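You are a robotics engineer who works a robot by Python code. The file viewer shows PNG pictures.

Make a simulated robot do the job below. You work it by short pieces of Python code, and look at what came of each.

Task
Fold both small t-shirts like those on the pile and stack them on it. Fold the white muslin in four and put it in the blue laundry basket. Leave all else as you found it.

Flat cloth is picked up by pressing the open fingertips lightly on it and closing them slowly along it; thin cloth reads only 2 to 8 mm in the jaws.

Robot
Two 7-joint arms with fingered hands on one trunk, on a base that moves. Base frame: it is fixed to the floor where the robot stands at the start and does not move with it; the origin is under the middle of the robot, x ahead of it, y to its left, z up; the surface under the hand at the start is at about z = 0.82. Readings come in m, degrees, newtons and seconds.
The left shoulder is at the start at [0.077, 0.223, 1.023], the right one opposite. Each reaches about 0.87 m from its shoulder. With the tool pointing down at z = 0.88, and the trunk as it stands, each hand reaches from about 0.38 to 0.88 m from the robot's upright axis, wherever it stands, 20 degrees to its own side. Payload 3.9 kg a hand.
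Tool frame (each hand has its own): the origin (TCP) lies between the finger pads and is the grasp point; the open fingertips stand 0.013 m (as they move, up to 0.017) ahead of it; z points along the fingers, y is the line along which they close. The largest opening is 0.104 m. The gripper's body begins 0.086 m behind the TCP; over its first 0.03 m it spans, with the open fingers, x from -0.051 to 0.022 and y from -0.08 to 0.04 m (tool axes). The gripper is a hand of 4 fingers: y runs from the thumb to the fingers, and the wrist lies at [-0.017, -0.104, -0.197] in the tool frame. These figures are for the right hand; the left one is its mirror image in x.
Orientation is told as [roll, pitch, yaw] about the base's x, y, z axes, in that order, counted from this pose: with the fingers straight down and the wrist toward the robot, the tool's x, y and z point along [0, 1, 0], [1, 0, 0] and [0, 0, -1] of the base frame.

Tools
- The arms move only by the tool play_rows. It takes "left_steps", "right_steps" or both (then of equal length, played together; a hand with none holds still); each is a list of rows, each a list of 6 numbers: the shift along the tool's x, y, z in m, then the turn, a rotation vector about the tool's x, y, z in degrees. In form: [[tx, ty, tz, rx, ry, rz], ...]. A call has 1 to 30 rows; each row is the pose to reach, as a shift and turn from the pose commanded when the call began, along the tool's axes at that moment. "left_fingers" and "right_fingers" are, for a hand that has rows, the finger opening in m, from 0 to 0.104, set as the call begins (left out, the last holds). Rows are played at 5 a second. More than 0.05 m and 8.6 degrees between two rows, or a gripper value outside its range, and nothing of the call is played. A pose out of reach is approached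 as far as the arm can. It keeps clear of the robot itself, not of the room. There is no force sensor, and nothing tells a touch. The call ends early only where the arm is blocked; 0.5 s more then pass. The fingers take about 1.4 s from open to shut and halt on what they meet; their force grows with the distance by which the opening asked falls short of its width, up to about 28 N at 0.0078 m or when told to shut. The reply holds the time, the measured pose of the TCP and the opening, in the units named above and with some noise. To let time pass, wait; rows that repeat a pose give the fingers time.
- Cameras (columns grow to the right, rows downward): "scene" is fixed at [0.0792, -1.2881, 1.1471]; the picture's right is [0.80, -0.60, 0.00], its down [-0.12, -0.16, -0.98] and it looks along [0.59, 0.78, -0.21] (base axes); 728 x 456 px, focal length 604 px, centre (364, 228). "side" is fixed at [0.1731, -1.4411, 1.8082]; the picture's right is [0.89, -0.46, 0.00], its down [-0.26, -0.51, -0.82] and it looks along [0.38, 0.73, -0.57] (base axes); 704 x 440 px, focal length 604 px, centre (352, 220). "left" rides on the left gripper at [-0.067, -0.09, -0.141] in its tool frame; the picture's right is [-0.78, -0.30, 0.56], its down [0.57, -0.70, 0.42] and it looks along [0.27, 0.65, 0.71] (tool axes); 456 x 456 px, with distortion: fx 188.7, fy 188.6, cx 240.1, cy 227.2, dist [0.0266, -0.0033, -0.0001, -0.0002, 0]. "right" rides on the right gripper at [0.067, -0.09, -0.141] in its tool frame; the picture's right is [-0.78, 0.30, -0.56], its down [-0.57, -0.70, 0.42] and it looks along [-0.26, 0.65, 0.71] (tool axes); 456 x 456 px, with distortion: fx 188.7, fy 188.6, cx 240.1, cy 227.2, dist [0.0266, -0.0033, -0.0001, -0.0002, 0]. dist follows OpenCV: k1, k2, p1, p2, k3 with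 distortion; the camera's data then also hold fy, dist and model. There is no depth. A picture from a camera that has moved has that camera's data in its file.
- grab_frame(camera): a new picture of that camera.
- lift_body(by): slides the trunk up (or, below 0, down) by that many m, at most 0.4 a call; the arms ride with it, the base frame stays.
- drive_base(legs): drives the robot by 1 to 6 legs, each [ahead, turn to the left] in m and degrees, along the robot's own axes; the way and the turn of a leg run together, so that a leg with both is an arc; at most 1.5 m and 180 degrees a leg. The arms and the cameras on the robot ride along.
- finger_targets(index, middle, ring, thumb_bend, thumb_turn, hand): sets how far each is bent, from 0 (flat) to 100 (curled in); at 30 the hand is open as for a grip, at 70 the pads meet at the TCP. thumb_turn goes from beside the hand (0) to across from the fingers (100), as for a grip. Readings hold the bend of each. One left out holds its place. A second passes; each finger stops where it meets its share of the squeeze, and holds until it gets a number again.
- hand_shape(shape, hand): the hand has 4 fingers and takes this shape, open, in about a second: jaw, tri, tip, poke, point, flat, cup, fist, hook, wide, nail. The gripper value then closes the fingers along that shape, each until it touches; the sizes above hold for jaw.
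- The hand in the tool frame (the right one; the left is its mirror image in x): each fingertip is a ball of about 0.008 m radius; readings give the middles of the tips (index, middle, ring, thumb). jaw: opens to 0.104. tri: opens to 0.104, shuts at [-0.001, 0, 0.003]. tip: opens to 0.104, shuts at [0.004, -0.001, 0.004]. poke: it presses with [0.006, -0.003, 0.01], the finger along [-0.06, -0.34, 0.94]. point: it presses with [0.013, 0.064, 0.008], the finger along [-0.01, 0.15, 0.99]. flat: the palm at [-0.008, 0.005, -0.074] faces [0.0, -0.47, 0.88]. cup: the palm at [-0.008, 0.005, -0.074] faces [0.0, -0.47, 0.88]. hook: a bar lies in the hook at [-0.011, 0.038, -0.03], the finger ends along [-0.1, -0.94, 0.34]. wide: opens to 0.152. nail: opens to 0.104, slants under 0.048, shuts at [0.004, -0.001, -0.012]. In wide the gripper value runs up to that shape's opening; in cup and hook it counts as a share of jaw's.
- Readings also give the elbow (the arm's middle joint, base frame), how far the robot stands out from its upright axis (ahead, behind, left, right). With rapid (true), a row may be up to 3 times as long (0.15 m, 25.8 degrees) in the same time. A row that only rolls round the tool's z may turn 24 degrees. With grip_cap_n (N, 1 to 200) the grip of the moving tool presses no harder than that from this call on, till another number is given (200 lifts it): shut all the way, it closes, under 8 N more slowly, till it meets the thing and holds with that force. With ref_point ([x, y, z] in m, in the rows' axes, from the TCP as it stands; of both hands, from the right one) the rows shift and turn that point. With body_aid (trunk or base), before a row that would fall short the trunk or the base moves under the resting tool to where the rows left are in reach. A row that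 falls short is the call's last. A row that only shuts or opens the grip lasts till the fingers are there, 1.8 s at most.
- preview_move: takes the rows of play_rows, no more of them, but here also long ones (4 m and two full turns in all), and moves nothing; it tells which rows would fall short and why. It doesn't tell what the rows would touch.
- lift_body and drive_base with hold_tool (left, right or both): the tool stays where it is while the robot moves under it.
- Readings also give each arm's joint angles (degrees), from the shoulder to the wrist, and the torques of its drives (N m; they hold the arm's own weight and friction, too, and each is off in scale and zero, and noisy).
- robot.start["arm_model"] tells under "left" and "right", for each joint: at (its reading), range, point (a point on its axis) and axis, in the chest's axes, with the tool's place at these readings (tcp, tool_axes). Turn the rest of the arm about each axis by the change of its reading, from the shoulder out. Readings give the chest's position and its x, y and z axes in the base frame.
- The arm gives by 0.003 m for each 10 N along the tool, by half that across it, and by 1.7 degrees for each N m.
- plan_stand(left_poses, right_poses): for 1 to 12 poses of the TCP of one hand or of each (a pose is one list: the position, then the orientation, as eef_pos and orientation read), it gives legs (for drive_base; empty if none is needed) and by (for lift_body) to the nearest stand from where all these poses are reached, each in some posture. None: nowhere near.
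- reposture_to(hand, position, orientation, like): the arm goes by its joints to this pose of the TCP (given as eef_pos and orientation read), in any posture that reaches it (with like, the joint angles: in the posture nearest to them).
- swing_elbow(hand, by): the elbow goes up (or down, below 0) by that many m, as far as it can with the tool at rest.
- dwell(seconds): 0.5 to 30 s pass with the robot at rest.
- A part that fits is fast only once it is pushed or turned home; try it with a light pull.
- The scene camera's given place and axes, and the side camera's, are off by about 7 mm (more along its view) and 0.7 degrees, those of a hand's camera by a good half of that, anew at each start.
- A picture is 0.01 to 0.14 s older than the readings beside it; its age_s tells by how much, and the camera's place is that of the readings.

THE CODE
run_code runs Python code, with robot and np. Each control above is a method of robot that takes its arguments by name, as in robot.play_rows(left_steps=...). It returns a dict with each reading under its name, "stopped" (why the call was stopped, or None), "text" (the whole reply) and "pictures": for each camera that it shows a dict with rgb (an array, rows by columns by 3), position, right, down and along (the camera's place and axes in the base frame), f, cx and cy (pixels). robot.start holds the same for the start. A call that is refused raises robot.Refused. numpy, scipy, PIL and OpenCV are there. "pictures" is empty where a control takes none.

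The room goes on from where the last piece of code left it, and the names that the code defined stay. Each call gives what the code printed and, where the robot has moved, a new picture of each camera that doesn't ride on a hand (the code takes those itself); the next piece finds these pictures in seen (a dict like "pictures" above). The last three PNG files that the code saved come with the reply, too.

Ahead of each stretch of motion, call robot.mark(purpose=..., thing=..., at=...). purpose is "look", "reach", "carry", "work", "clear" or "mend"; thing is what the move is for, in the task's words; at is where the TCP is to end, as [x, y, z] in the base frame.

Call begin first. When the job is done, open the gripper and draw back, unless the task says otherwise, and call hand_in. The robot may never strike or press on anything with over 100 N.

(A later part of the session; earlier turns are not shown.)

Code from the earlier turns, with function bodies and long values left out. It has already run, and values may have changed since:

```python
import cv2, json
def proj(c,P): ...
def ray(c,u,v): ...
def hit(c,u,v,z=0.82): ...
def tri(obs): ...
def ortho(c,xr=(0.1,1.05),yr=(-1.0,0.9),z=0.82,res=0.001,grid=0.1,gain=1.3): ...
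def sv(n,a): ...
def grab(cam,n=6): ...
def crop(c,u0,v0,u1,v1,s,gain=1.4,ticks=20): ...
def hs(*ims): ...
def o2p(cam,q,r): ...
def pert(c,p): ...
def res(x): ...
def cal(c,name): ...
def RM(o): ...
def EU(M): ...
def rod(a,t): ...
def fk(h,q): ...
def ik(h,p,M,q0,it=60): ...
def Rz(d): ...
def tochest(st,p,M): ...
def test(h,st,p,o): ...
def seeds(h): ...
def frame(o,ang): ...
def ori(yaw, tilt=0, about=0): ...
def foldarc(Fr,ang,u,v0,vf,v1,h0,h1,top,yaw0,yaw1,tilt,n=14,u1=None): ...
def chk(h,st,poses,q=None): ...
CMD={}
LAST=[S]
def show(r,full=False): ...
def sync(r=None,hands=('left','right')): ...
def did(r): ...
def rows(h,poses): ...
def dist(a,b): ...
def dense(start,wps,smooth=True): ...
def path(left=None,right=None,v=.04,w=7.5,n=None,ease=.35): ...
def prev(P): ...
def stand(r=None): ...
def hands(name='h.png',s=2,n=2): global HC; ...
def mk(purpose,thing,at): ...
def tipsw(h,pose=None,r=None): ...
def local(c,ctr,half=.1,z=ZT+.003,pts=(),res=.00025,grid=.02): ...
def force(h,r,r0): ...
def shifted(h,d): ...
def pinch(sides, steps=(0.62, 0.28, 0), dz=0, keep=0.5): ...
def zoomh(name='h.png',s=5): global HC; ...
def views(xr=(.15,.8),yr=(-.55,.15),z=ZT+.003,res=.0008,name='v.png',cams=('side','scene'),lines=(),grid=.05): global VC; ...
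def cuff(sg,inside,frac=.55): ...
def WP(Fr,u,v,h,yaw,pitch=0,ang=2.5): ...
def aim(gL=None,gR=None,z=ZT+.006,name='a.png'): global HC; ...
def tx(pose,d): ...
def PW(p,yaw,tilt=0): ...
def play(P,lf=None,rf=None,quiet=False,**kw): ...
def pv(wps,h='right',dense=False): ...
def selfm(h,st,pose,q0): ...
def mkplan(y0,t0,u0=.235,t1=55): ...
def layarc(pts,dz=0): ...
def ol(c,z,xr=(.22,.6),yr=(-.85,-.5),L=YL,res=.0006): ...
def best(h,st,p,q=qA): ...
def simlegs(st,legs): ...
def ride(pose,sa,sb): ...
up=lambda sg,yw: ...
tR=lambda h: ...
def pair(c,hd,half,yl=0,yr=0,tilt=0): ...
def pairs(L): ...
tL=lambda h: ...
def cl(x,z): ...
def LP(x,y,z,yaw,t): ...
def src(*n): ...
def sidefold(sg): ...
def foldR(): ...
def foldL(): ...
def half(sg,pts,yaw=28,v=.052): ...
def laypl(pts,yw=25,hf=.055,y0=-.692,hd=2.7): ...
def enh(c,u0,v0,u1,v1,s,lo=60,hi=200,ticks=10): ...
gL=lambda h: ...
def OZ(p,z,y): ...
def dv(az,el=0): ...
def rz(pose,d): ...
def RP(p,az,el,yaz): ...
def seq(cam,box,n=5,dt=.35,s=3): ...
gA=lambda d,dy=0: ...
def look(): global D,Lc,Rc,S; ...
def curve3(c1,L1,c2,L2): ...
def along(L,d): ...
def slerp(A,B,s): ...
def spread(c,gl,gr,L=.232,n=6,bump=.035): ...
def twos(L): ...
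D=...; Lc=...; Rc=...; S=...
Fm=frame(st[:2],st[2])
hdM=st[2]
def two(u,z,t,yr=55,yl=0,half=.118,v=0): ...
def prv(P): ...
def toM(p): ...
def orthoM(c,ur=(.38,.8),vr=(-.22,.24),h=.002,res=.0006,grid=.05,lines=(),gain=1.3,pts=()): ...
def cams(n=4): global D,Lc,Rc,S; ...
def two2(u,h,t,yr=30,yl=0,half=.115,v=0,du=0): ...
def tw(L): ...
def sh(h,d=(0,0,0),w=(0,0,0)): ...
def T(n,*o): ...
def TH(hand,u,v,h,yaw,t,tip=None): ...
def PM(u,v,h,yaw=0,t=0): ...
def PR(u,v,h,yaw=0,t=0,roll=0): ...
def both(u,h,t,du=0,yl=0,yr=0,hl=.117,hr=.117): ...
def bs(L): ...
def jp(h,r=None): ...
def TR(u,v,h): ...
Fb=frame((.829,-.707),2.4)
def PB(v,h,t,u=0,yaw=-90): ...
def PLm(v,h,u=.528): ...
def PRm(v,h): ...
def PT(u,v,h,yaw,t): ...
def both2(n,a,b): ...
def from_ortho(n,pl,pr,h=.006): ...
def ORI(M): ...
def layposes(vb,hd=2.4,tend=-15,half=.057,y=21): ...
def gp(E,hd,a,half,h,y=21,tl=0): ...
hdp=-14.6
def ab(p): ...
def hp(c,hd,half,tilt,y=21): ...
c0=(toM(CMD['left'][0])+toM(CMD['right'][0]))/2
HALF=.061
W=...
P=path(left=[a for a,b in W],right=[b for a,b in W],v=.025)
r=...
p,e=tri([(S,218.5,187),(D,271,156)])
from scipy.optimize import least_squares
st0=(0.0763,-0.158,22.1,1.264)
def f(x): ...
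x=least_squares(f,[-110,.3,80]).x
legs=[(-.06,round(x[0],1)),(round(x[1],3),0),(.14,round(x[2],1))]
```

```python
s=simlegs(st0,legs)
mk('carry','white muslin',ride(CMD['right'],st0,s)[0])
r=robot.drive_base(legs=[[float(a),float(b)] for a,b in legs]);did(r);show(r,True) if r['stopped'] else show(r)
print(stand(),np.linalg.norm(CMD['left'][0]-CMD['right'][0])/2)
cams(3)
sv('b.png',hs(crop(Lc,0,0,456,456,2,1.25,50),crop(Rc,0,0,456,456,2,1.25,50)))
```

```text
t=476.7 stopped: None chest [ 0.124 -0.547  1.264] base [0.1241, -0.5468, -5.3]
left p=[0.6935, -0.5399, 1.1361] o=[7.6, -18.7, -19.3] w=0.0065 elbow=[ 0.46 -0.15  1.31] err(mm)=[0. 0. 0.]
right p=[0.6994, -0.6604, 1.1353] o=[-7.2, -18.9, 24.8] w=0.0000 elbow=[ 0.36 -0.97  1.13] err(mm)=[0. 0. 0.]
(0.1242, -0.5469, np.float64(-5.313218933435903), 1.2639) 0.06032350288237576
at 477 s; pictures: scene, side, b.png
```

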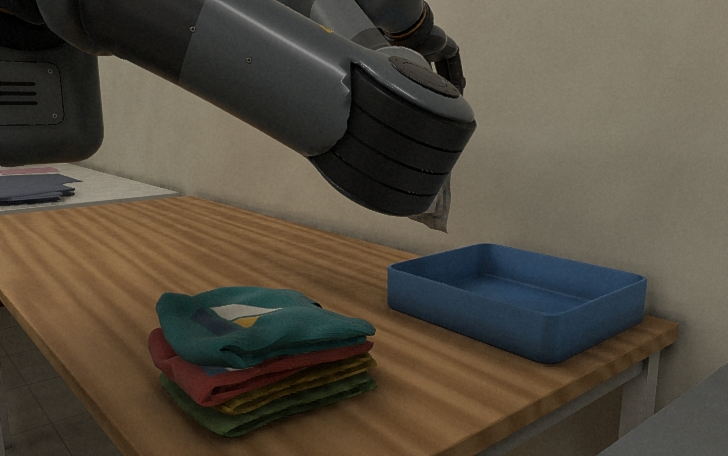

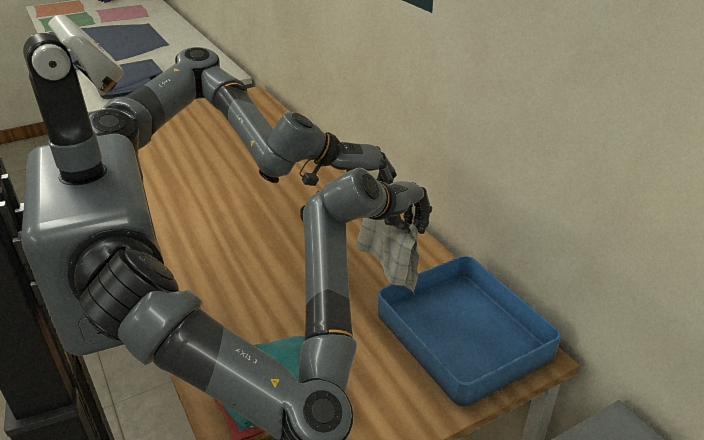

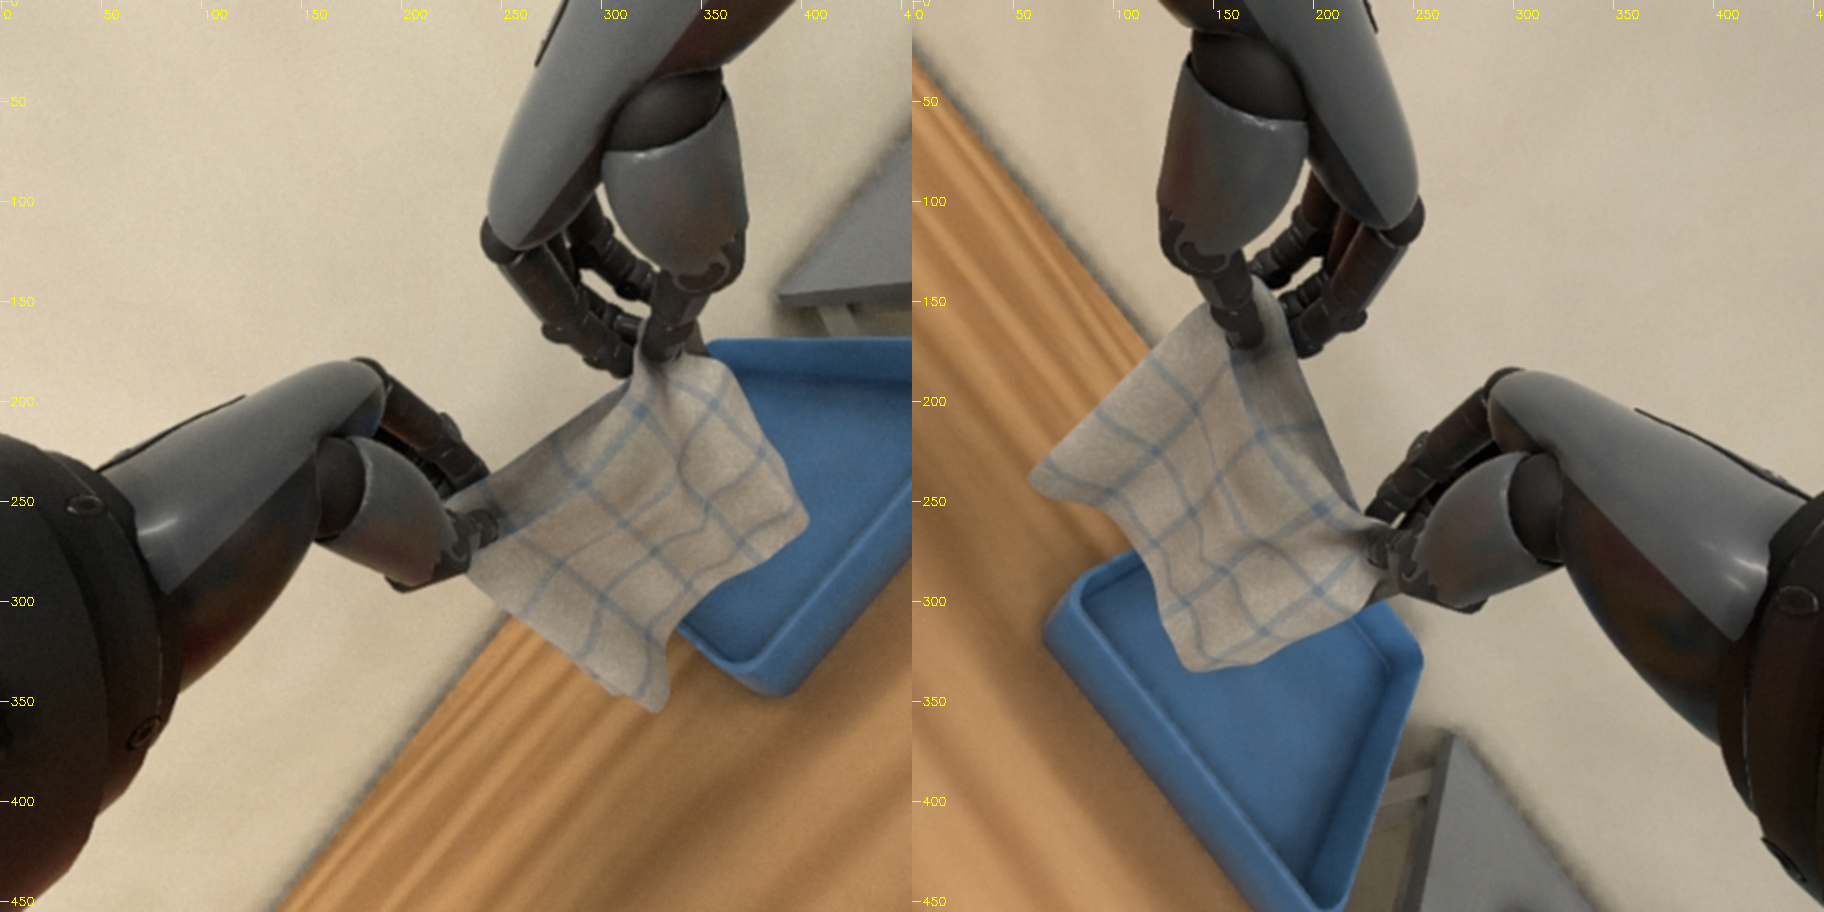

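```python
def toB(p): return np.round(Rz(-2.4)@(np.array(p)-Fb(0,0,0)),4)
def orthoB(c,ur=(-.2,.18),vr=(-.2,.2),h=.004,res=.0006,pts=(),rect=True,gain=1.3):
    B=Rz(-2.4);d=dict(c);d['position']=B@(c['position']-Fb(0,0,0))
    for k in('right','down','along'):d[k]=B@np.array(c[k])
    im=ortho(d,ur,vr,h,res,.05,gain)
    px=lambda p:[(vr[1]-p[1])/res,(ur[1]-p[0])/res]
    if rect: cv2.polylines(im,[np.array([px(p) for p in[(-.1275,-.1525),(-.1275,.1525),(.1275,.1525),(.1275,-.1525)]]).round().astype(np.int32)],True,(0,255,0),1)
    for p in pts: cv2.circle(im,tuple(int(a) for a in px(toB(p))),int(.008/res),(255,0,0),1)
    return im
sv('a.png',hs(orthoB(Lc,h=.071,res=.0007),orthoB(Rc,h=.071,res=.0007),orthoB(D,h=.071,res=.0007)))
sv('c.png',hs(enh(D,340,190,450,310,7,30,190,10),enh(S,390,150,490,260,7,30,190,10)))
print(toB(CMD['left'][0]),toB(CMD['right'][0]))
```

```text
[-0.1284  0.1726  0.3161] [-0.1275  0.052   0.3153]
at 477 s; pictures: a.png, c.png
```

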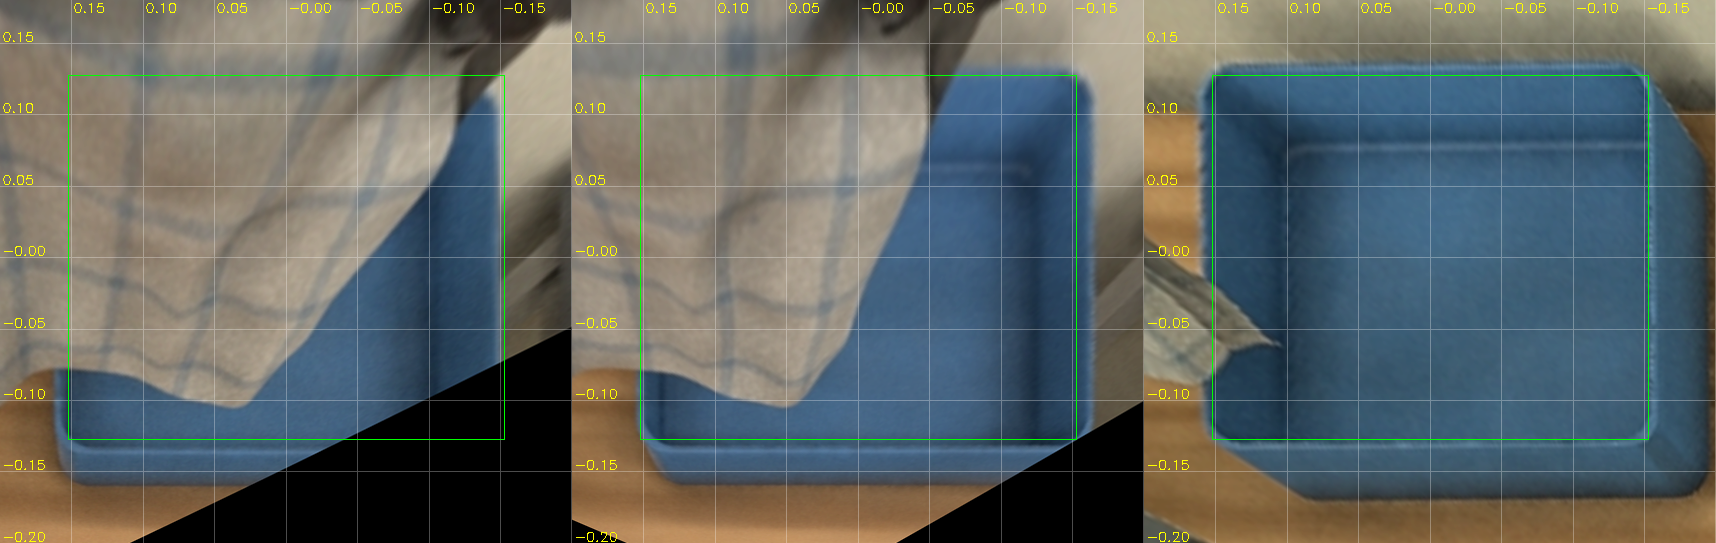

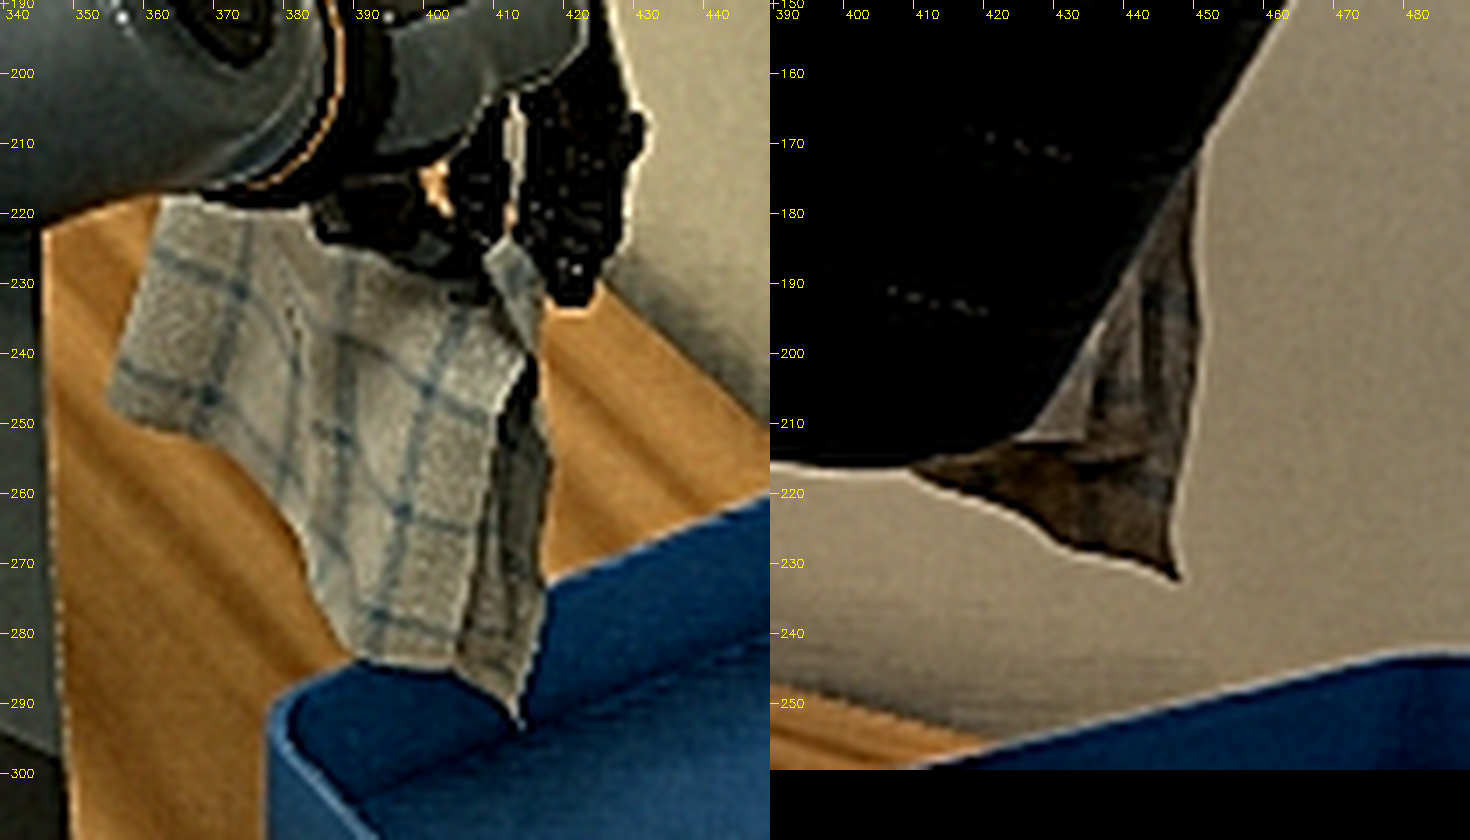

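```python
for nm,o in[('lowR',[(S,448,232.5),(D,413.5,293.5)]),('topR',[(S,435.5,212.5),(D,404.5,285)]),('left',[(D,354.5,248),(Lc,327,355),(Rc,58,238)]),('topR bulge',[(D,390,284),(Lc,403,260),(Rc,140,334)])]:
    p,e=tri(o);print(nm,toB(p),np.round(np.array(e)*1e3,1))
HALF=.0607
def bp(u,h,hd=0,t=-20,v=.015,half=None): return pair(Fb(u,v,h),2.4+hd,half or HALF,-21,21,t)
W1=[bp(-.10,.29,-3,v=.05),bp(-.088,.235,-7),bp(-.098,.195,-8)]
W2=[bp(-.09,.177,-8),bp(-.062,.15,-7),bp(-.027,.114,-5),bp(.017,.064,-2,-18),bp(.046,.032,0,-16),bp(.062,.019,0,-15)]
W=W1+W2
P=path(left=[a for a,b in W],right=[b for a,b in W],v=.025);prv(P)
```

```text
lowR [-0.1106  0.0419  0.1424] [0.6 0.6]
topR [-0.1343  0.0447  0.1747] [0.5 0.5]
left [-0.1623  0.1935  0.1807] [2.4 2.  3. ]
topR bulge [-0.1566  0.0604  0.1751] [1.8 3.4 4.2]
18 ['every row is in reach']
at 479 s; pictures: scene, side
```

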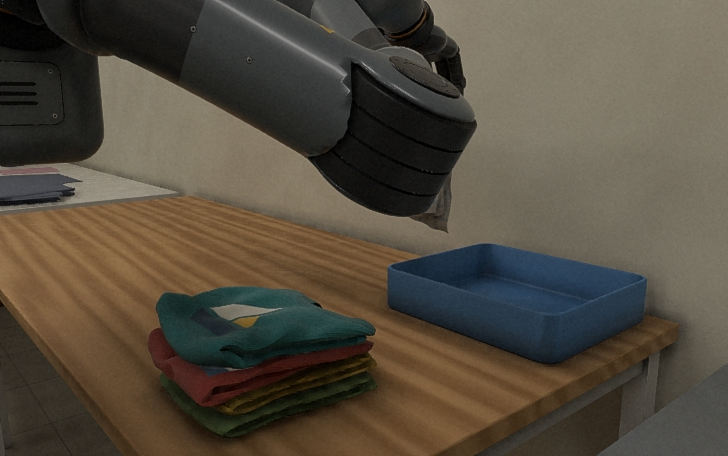

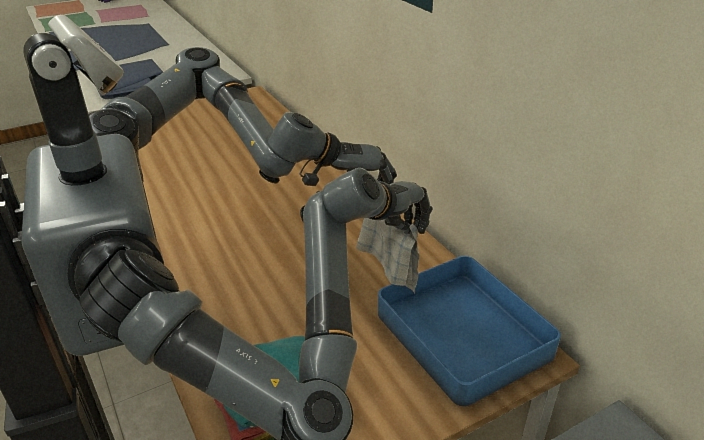

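```python
W1=[bp(-.102,.295,-1,v=.05),bp(-.09,.24,-3),bp(-.096,.19,-3)]
P=path(left=[a for a,b in W1],right=[b for a,b in W1],v=.02)
if prv(P):
    mk('carry','white muslin',W1[-1][1][0])
    r=play(P)
    cams(3)
    sv('b.png',hs(crop(Lc,150,120,456,426,3,1.25,50),crop(Rc,0,120,306,426,3,1.25,50)))
    sv('c.png',hs(enh(D,370,240,520,390,6,30,190,10),enh(S,400,170,560,320,6,30,190,10)))
```

```text
10 ['every row is in reach']
t=481.5 stopped: None chest [ 0.124 -0.546  1.264] base [0.124, -0.5468, -5.3]
left p=[0.7336, -0.6354, 1.0103] o=[7.4, -18.8, -23.0] w=0.0065 elbow=[ 0.51 -0.25  1.23] err(mm)=[ 0.5 -0.1  0.3]
right p=[0.7314, -0.7558, 1.0104] o=[-7.6, -18.7, 21.6] w=0.0000 elbow=[ 0.28 -0.99  1.09] err(mm)=[-0.4  0.9  0.4]
at 482 s; pictures: scene, side, b.png, c.png
```

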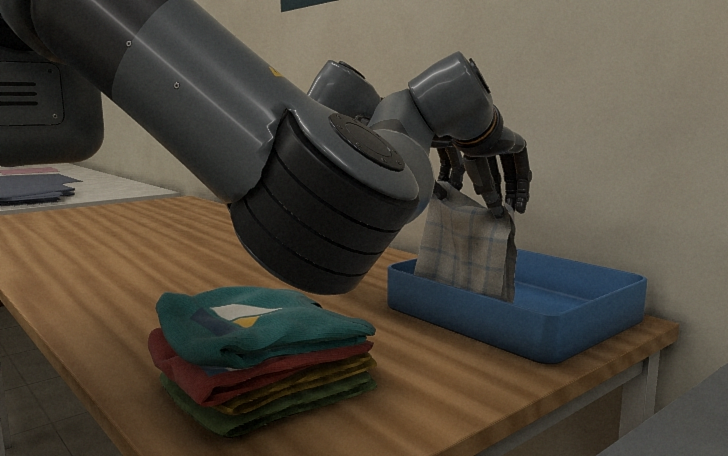

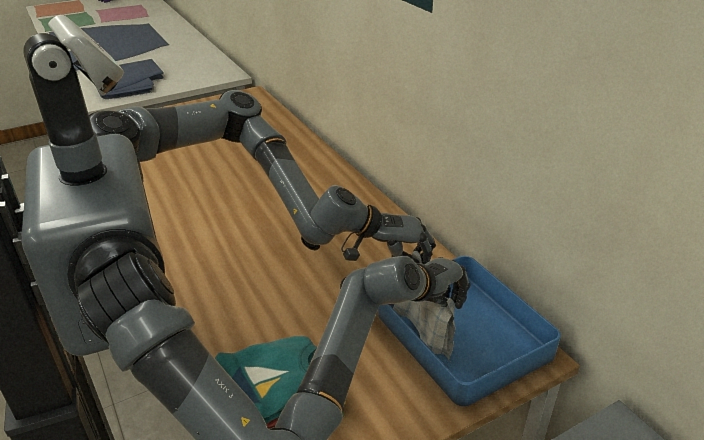

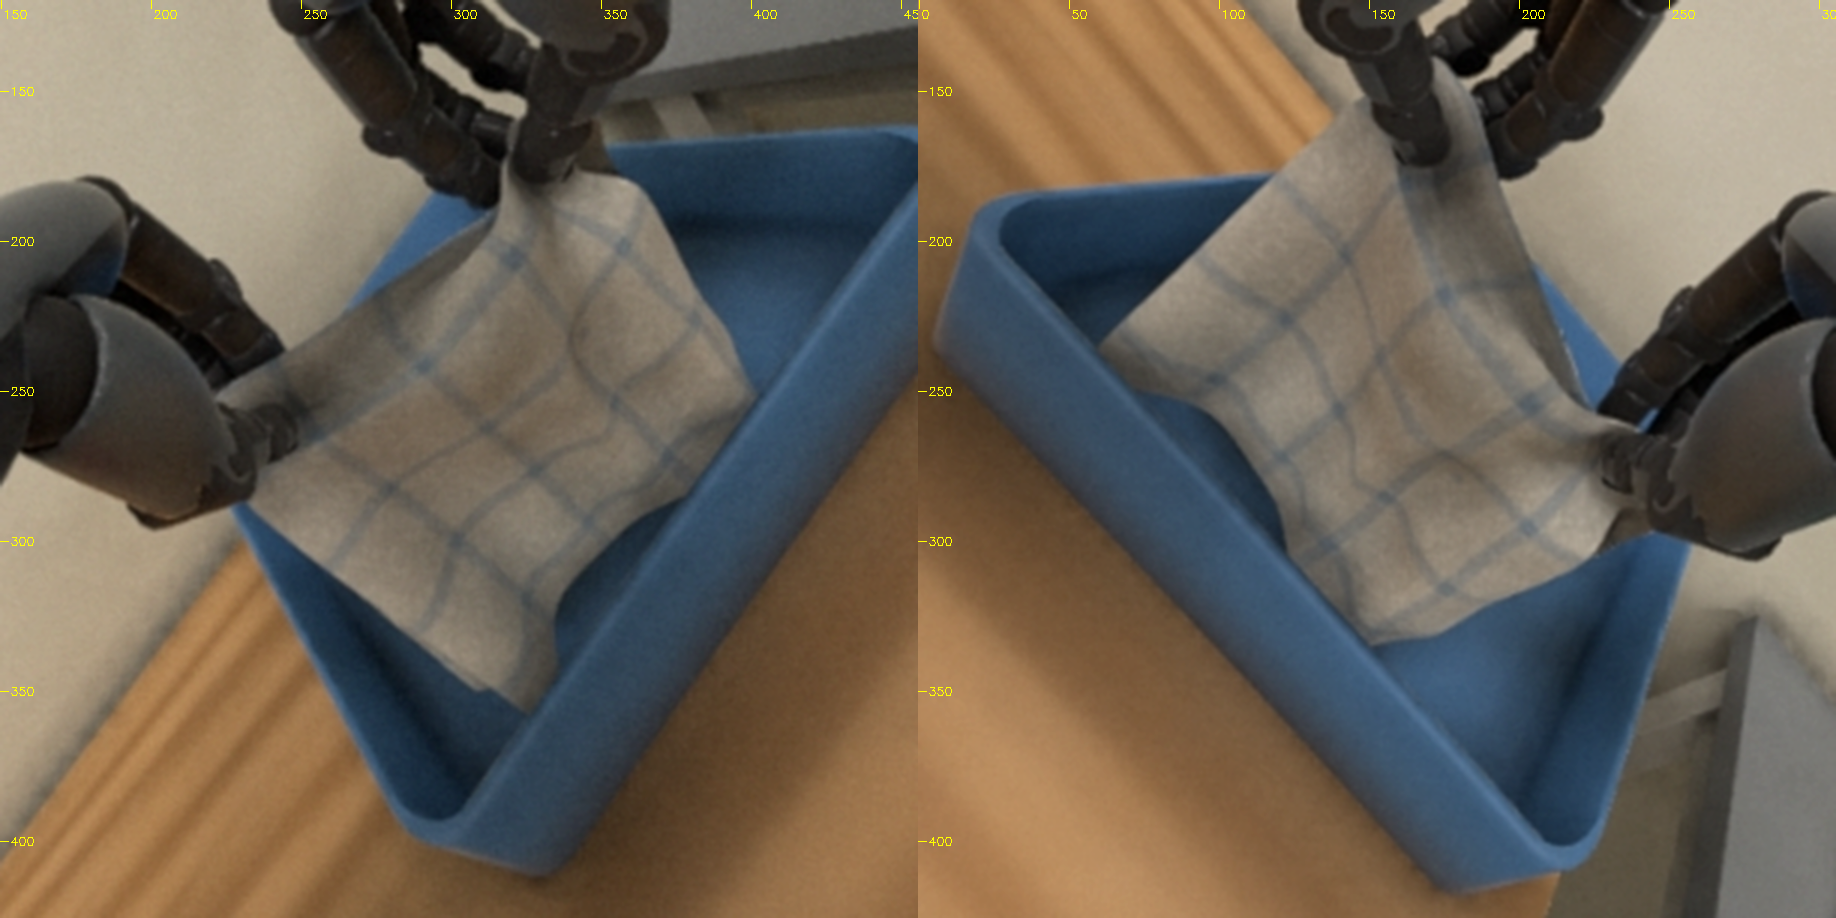

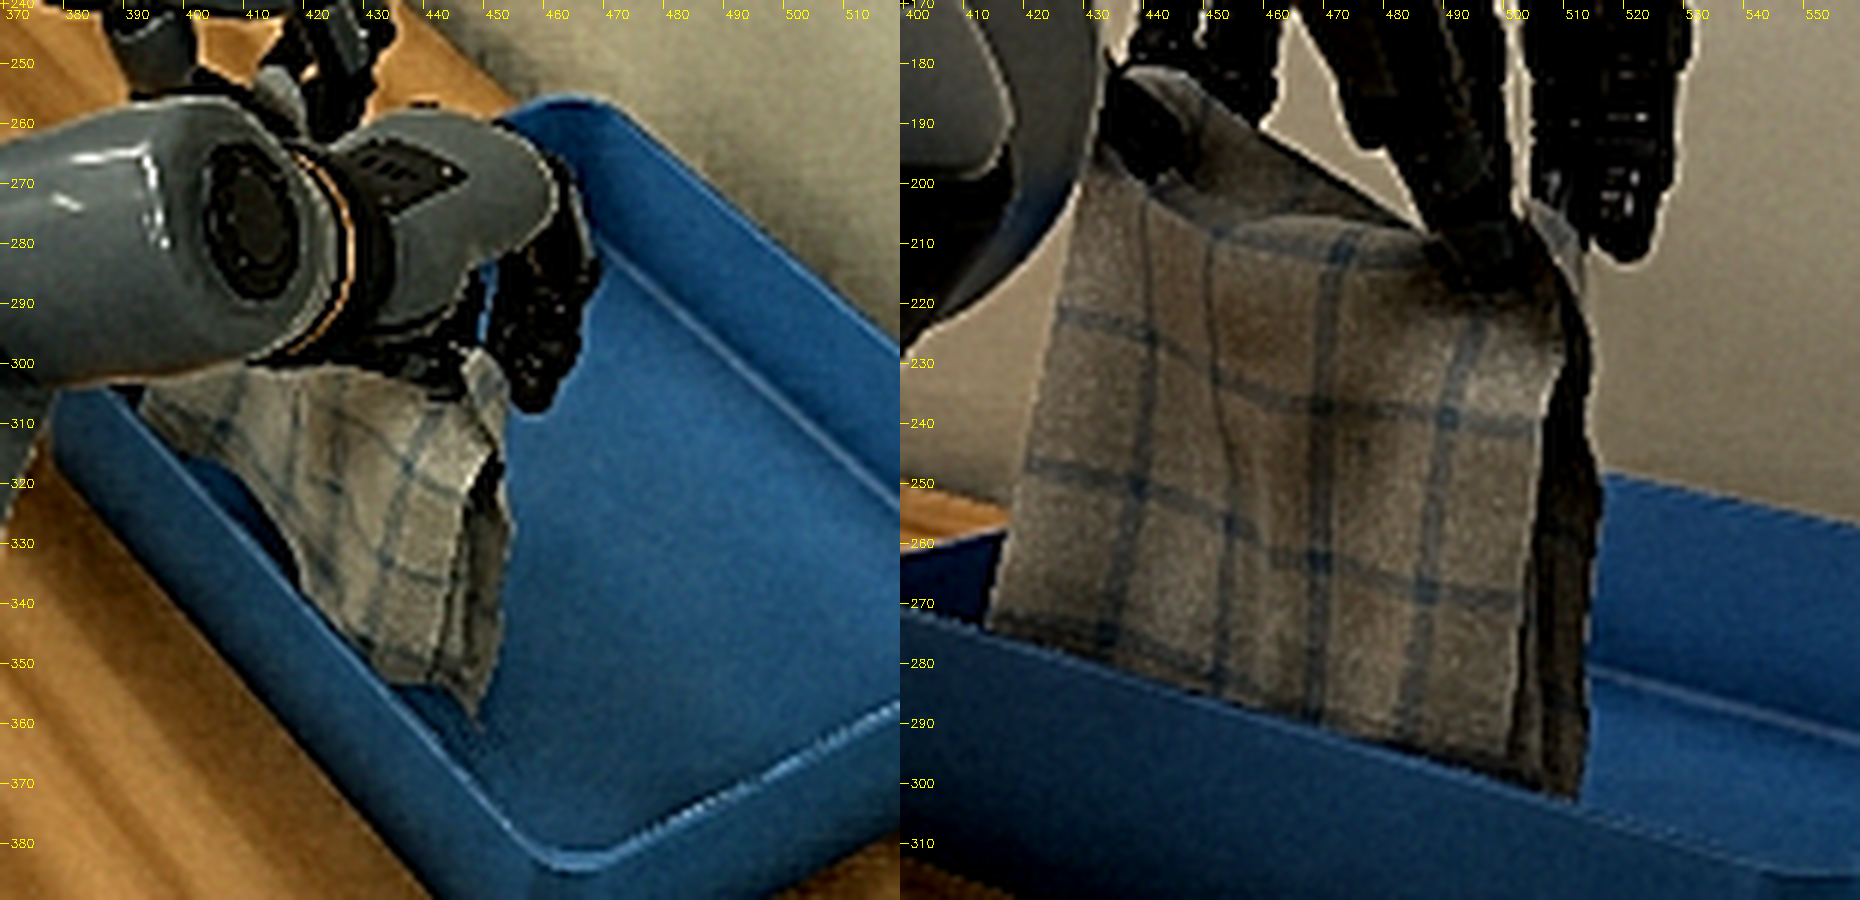

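```python
W2=[bp(-.087,.177,-3),bp(-.06,.15,-2),bp(-.02,.108,-1)]
P=path(left=[a for a,b in W2],right=[b for a,b in W2],v=.018,ease=.15)
if prv(P):
    mk('carry','white muslin',W2[-1][1][0])
    r=play(P)
    cams(3)
    sv('b.png',hs(crop(Lc,150,120,456,426,3,1.25,50),crop(Rc,0,120,306,426,3,1.25,50)))
    sv('c.png',hs(enh(D,370,240,520,390,6,30,190,10),enh(S,420,180,580,330,6,30,190,10)))
```

```text
7 ['every row is in reach']
t=483.7 stopped: None chest [ 0.125 -0.546  1.264] base [0.124, -0.5468, -5.3]
left p=[0.8069, -0.6319, 0.9279] o=[7.6, -18.5, -21.0] w=0.0065 elbow=[ 0.51 -0.28  1.19] err(mm)=[-0.   0.3 -0.1]
right p=[0.8101, -0.753, 0.9281] o=[-7.5, -18.4, 23.6] w=0.0000 elbow=[ 0.33 -0.94  1.08] err(mm)=[0.2 0.5 0.1]
at 484 s; pictures: scene, side, b.png, c.png
```

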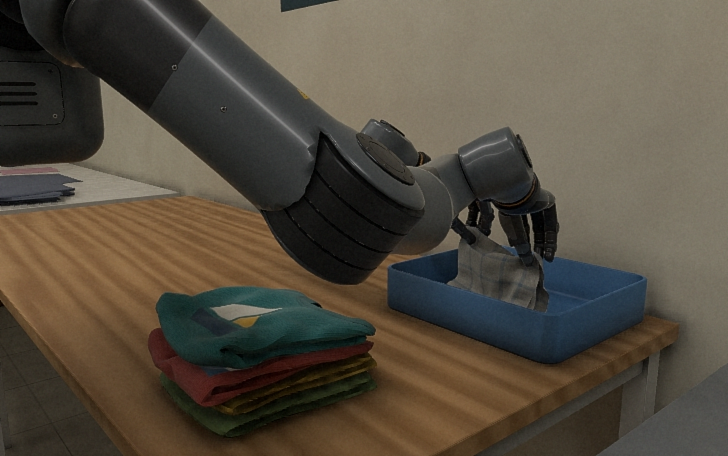

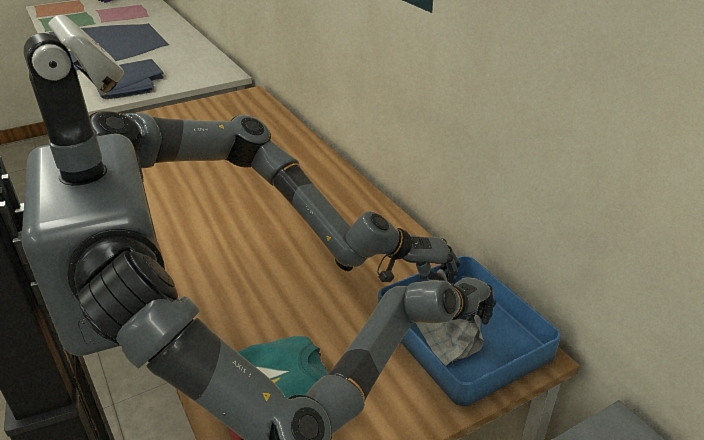

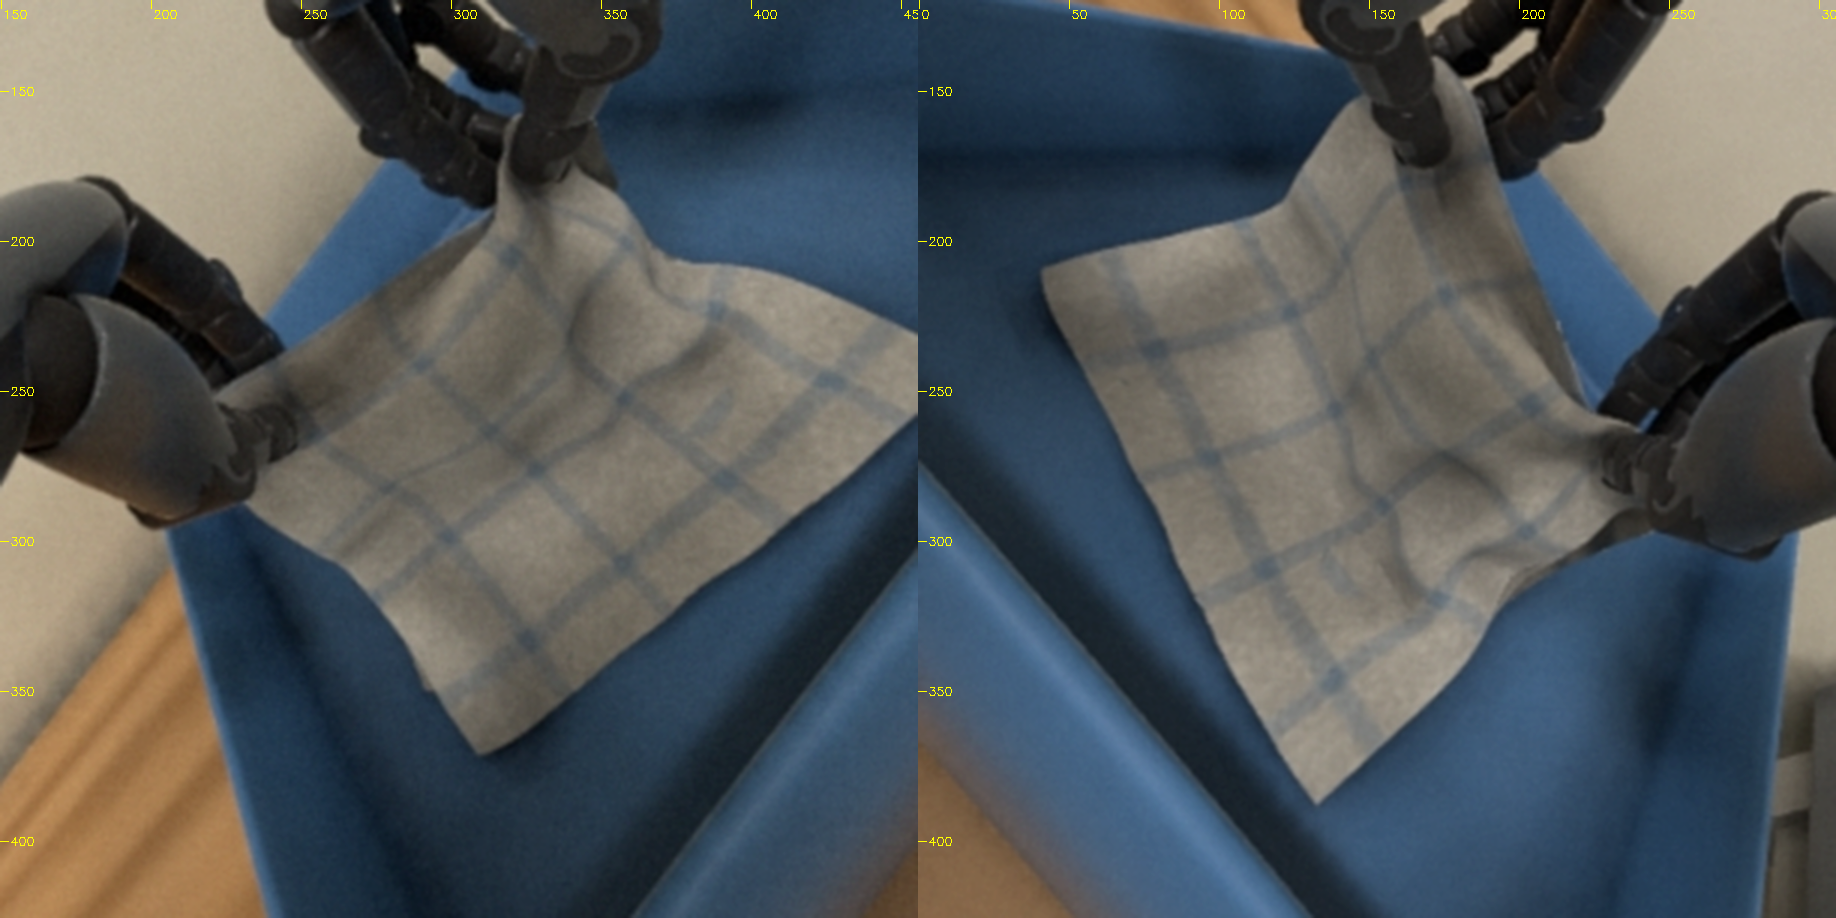

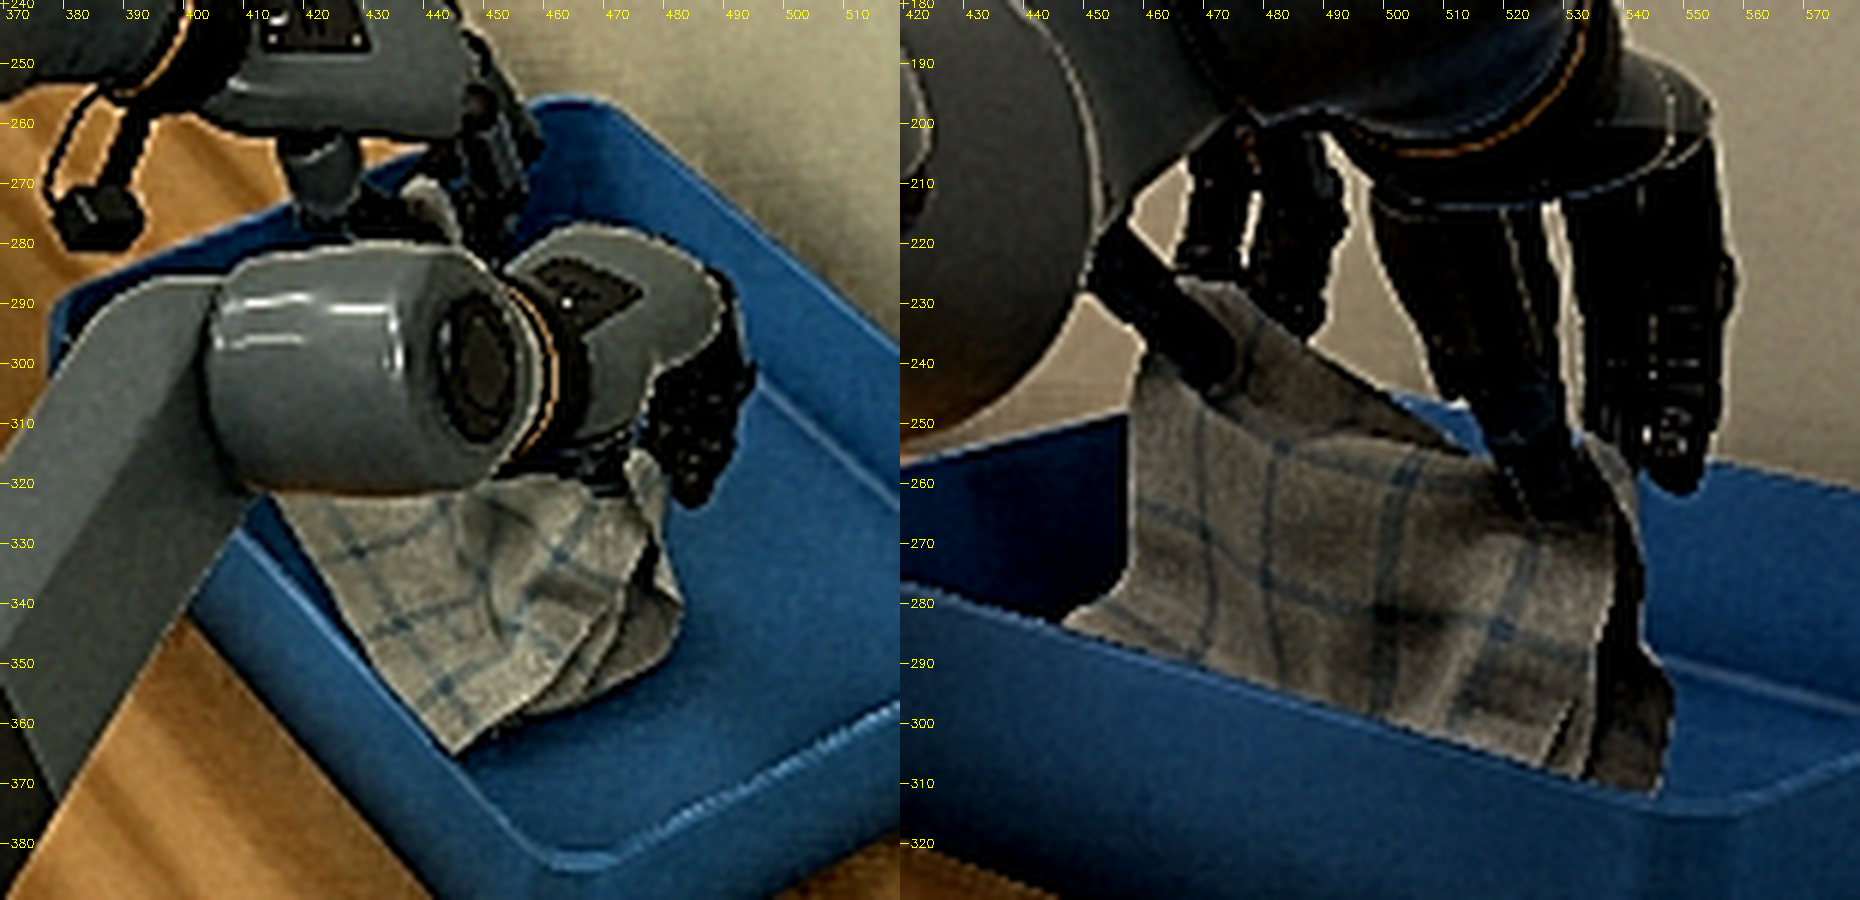

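```python
for nm,o in[('nearR',[(Rc,132,387),(D,445,365)]),('nearL',[(Lc,309,371),(Rc,40,210)])]:
    p,e=tri(o);print(nm,toB(p),np.round(np.array(e)*1e3,1))
print('belly',toB(tri([(D,483,343),(S,548,296)])[0]))
sv('a.png',hs(orthoB(Lc,h=.01,res=.0006),orthoB(Rc,h=.01,res=.0006),orthoB(D,h=.01,res=.0006))[:,:1890])
sv('c.png',enh(D,420,300,500,380,12,20,170,10))
```

```text
nearR [-0.0973 -0.0605  0.0157] [3.3 3.3]
nearL [-0.0552  0.1212 -0.0129] [0.4 0.4]
belly [-0.0095 -0.0723  0.0495]
at 484 s; pictures: a.png, c.png
```

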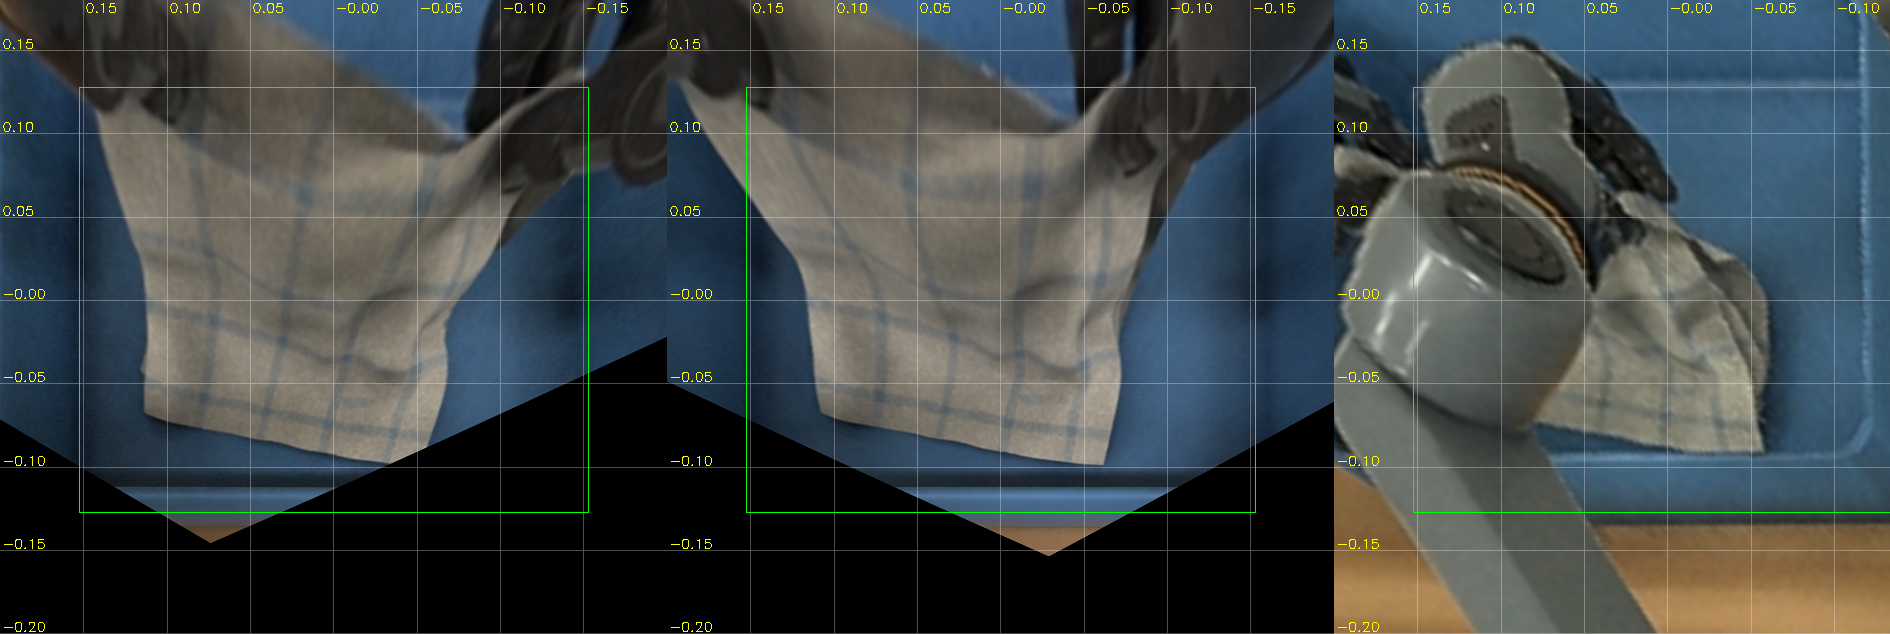

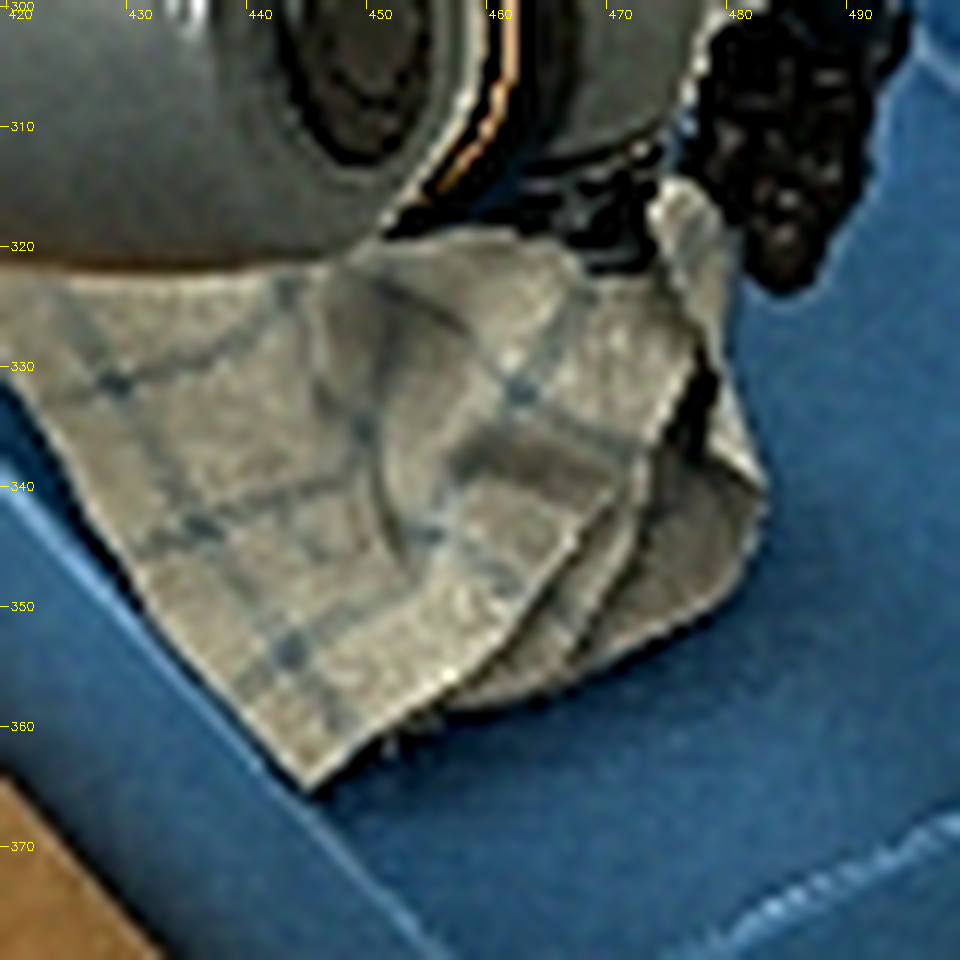

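```python
def bp2(u,h,hd,t,dh=0,v=.018):
    a,b=bp(u,h,hd,t,v);return (a[0]-[0,0,dh],a[1]),(b[0]+[0,0,dh],b[1])
W3=[bp2(.008,.088,-4,-19),bp2(.04,.056,-7,-16,.001),bp2(.058,.035,-9,-13,.002),bp2(.064,.024,-9,-12,.002)]
P=path(left=[a for a,b in W3],right=[b for a,b in W3],v=.016,ease=.3)
r0=LAST[0]
if prv(P):
    mk('carry','white muslin',W3[-1][1][0])
    r=play(P)
    print([toB(t) for t in tipsw('left')],[toB(t) for t in tipsw('right')])
    cams(3)
    sv('b.png',hs(crop(Lc,150,120,456,426,3,1.25,50),crop(Rc,0,120,306,426,3,1.25,50)))
    sv('c.png',hs(enh(D,400,250,550,400,6,30,190,10),enh(S,440,200,600,350,6,30,190,10)))
```

```text
8 ['every row is in reach']
t=485.9 stopped: None chest [ 0.123 -0.547  1.264] base [0.124, -0.5468, -5.3]
left p=[0.8985, -0.6258, 0.8434] o=[4.3, -11.4, -28.0] w=0.0065 elbow=[ 0.49 -0.41  1.16] err(mm)=[-0.7  0.2  1.4]
right p=[0.8849, -0.7462, 0.8477] o=[-4.2, -11.5, 14.7] w=0.0000 elbow=[ 0.41 -0.84  1.1 ] err(mm)=[-0.3  0.4  1.7]
[array([0.0807, 0.064 , 0.0215]), array([0.0888, 0.0812, 0.0233]), array([0.0932, 0.1014, 0.0259]), array([0.0704, 0.0784, 0.0232])] [array([ 0.0635, -0.0319,  0.0237]), array([ 0.0664, -0.0505,  0.026 ]), array([ 0.0606, -0.071 ,  0.0309]), array([ 0.0489, -0.0431,  0.0255])]
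at 486 s; pictures: scene, side, b.png, c.png
```

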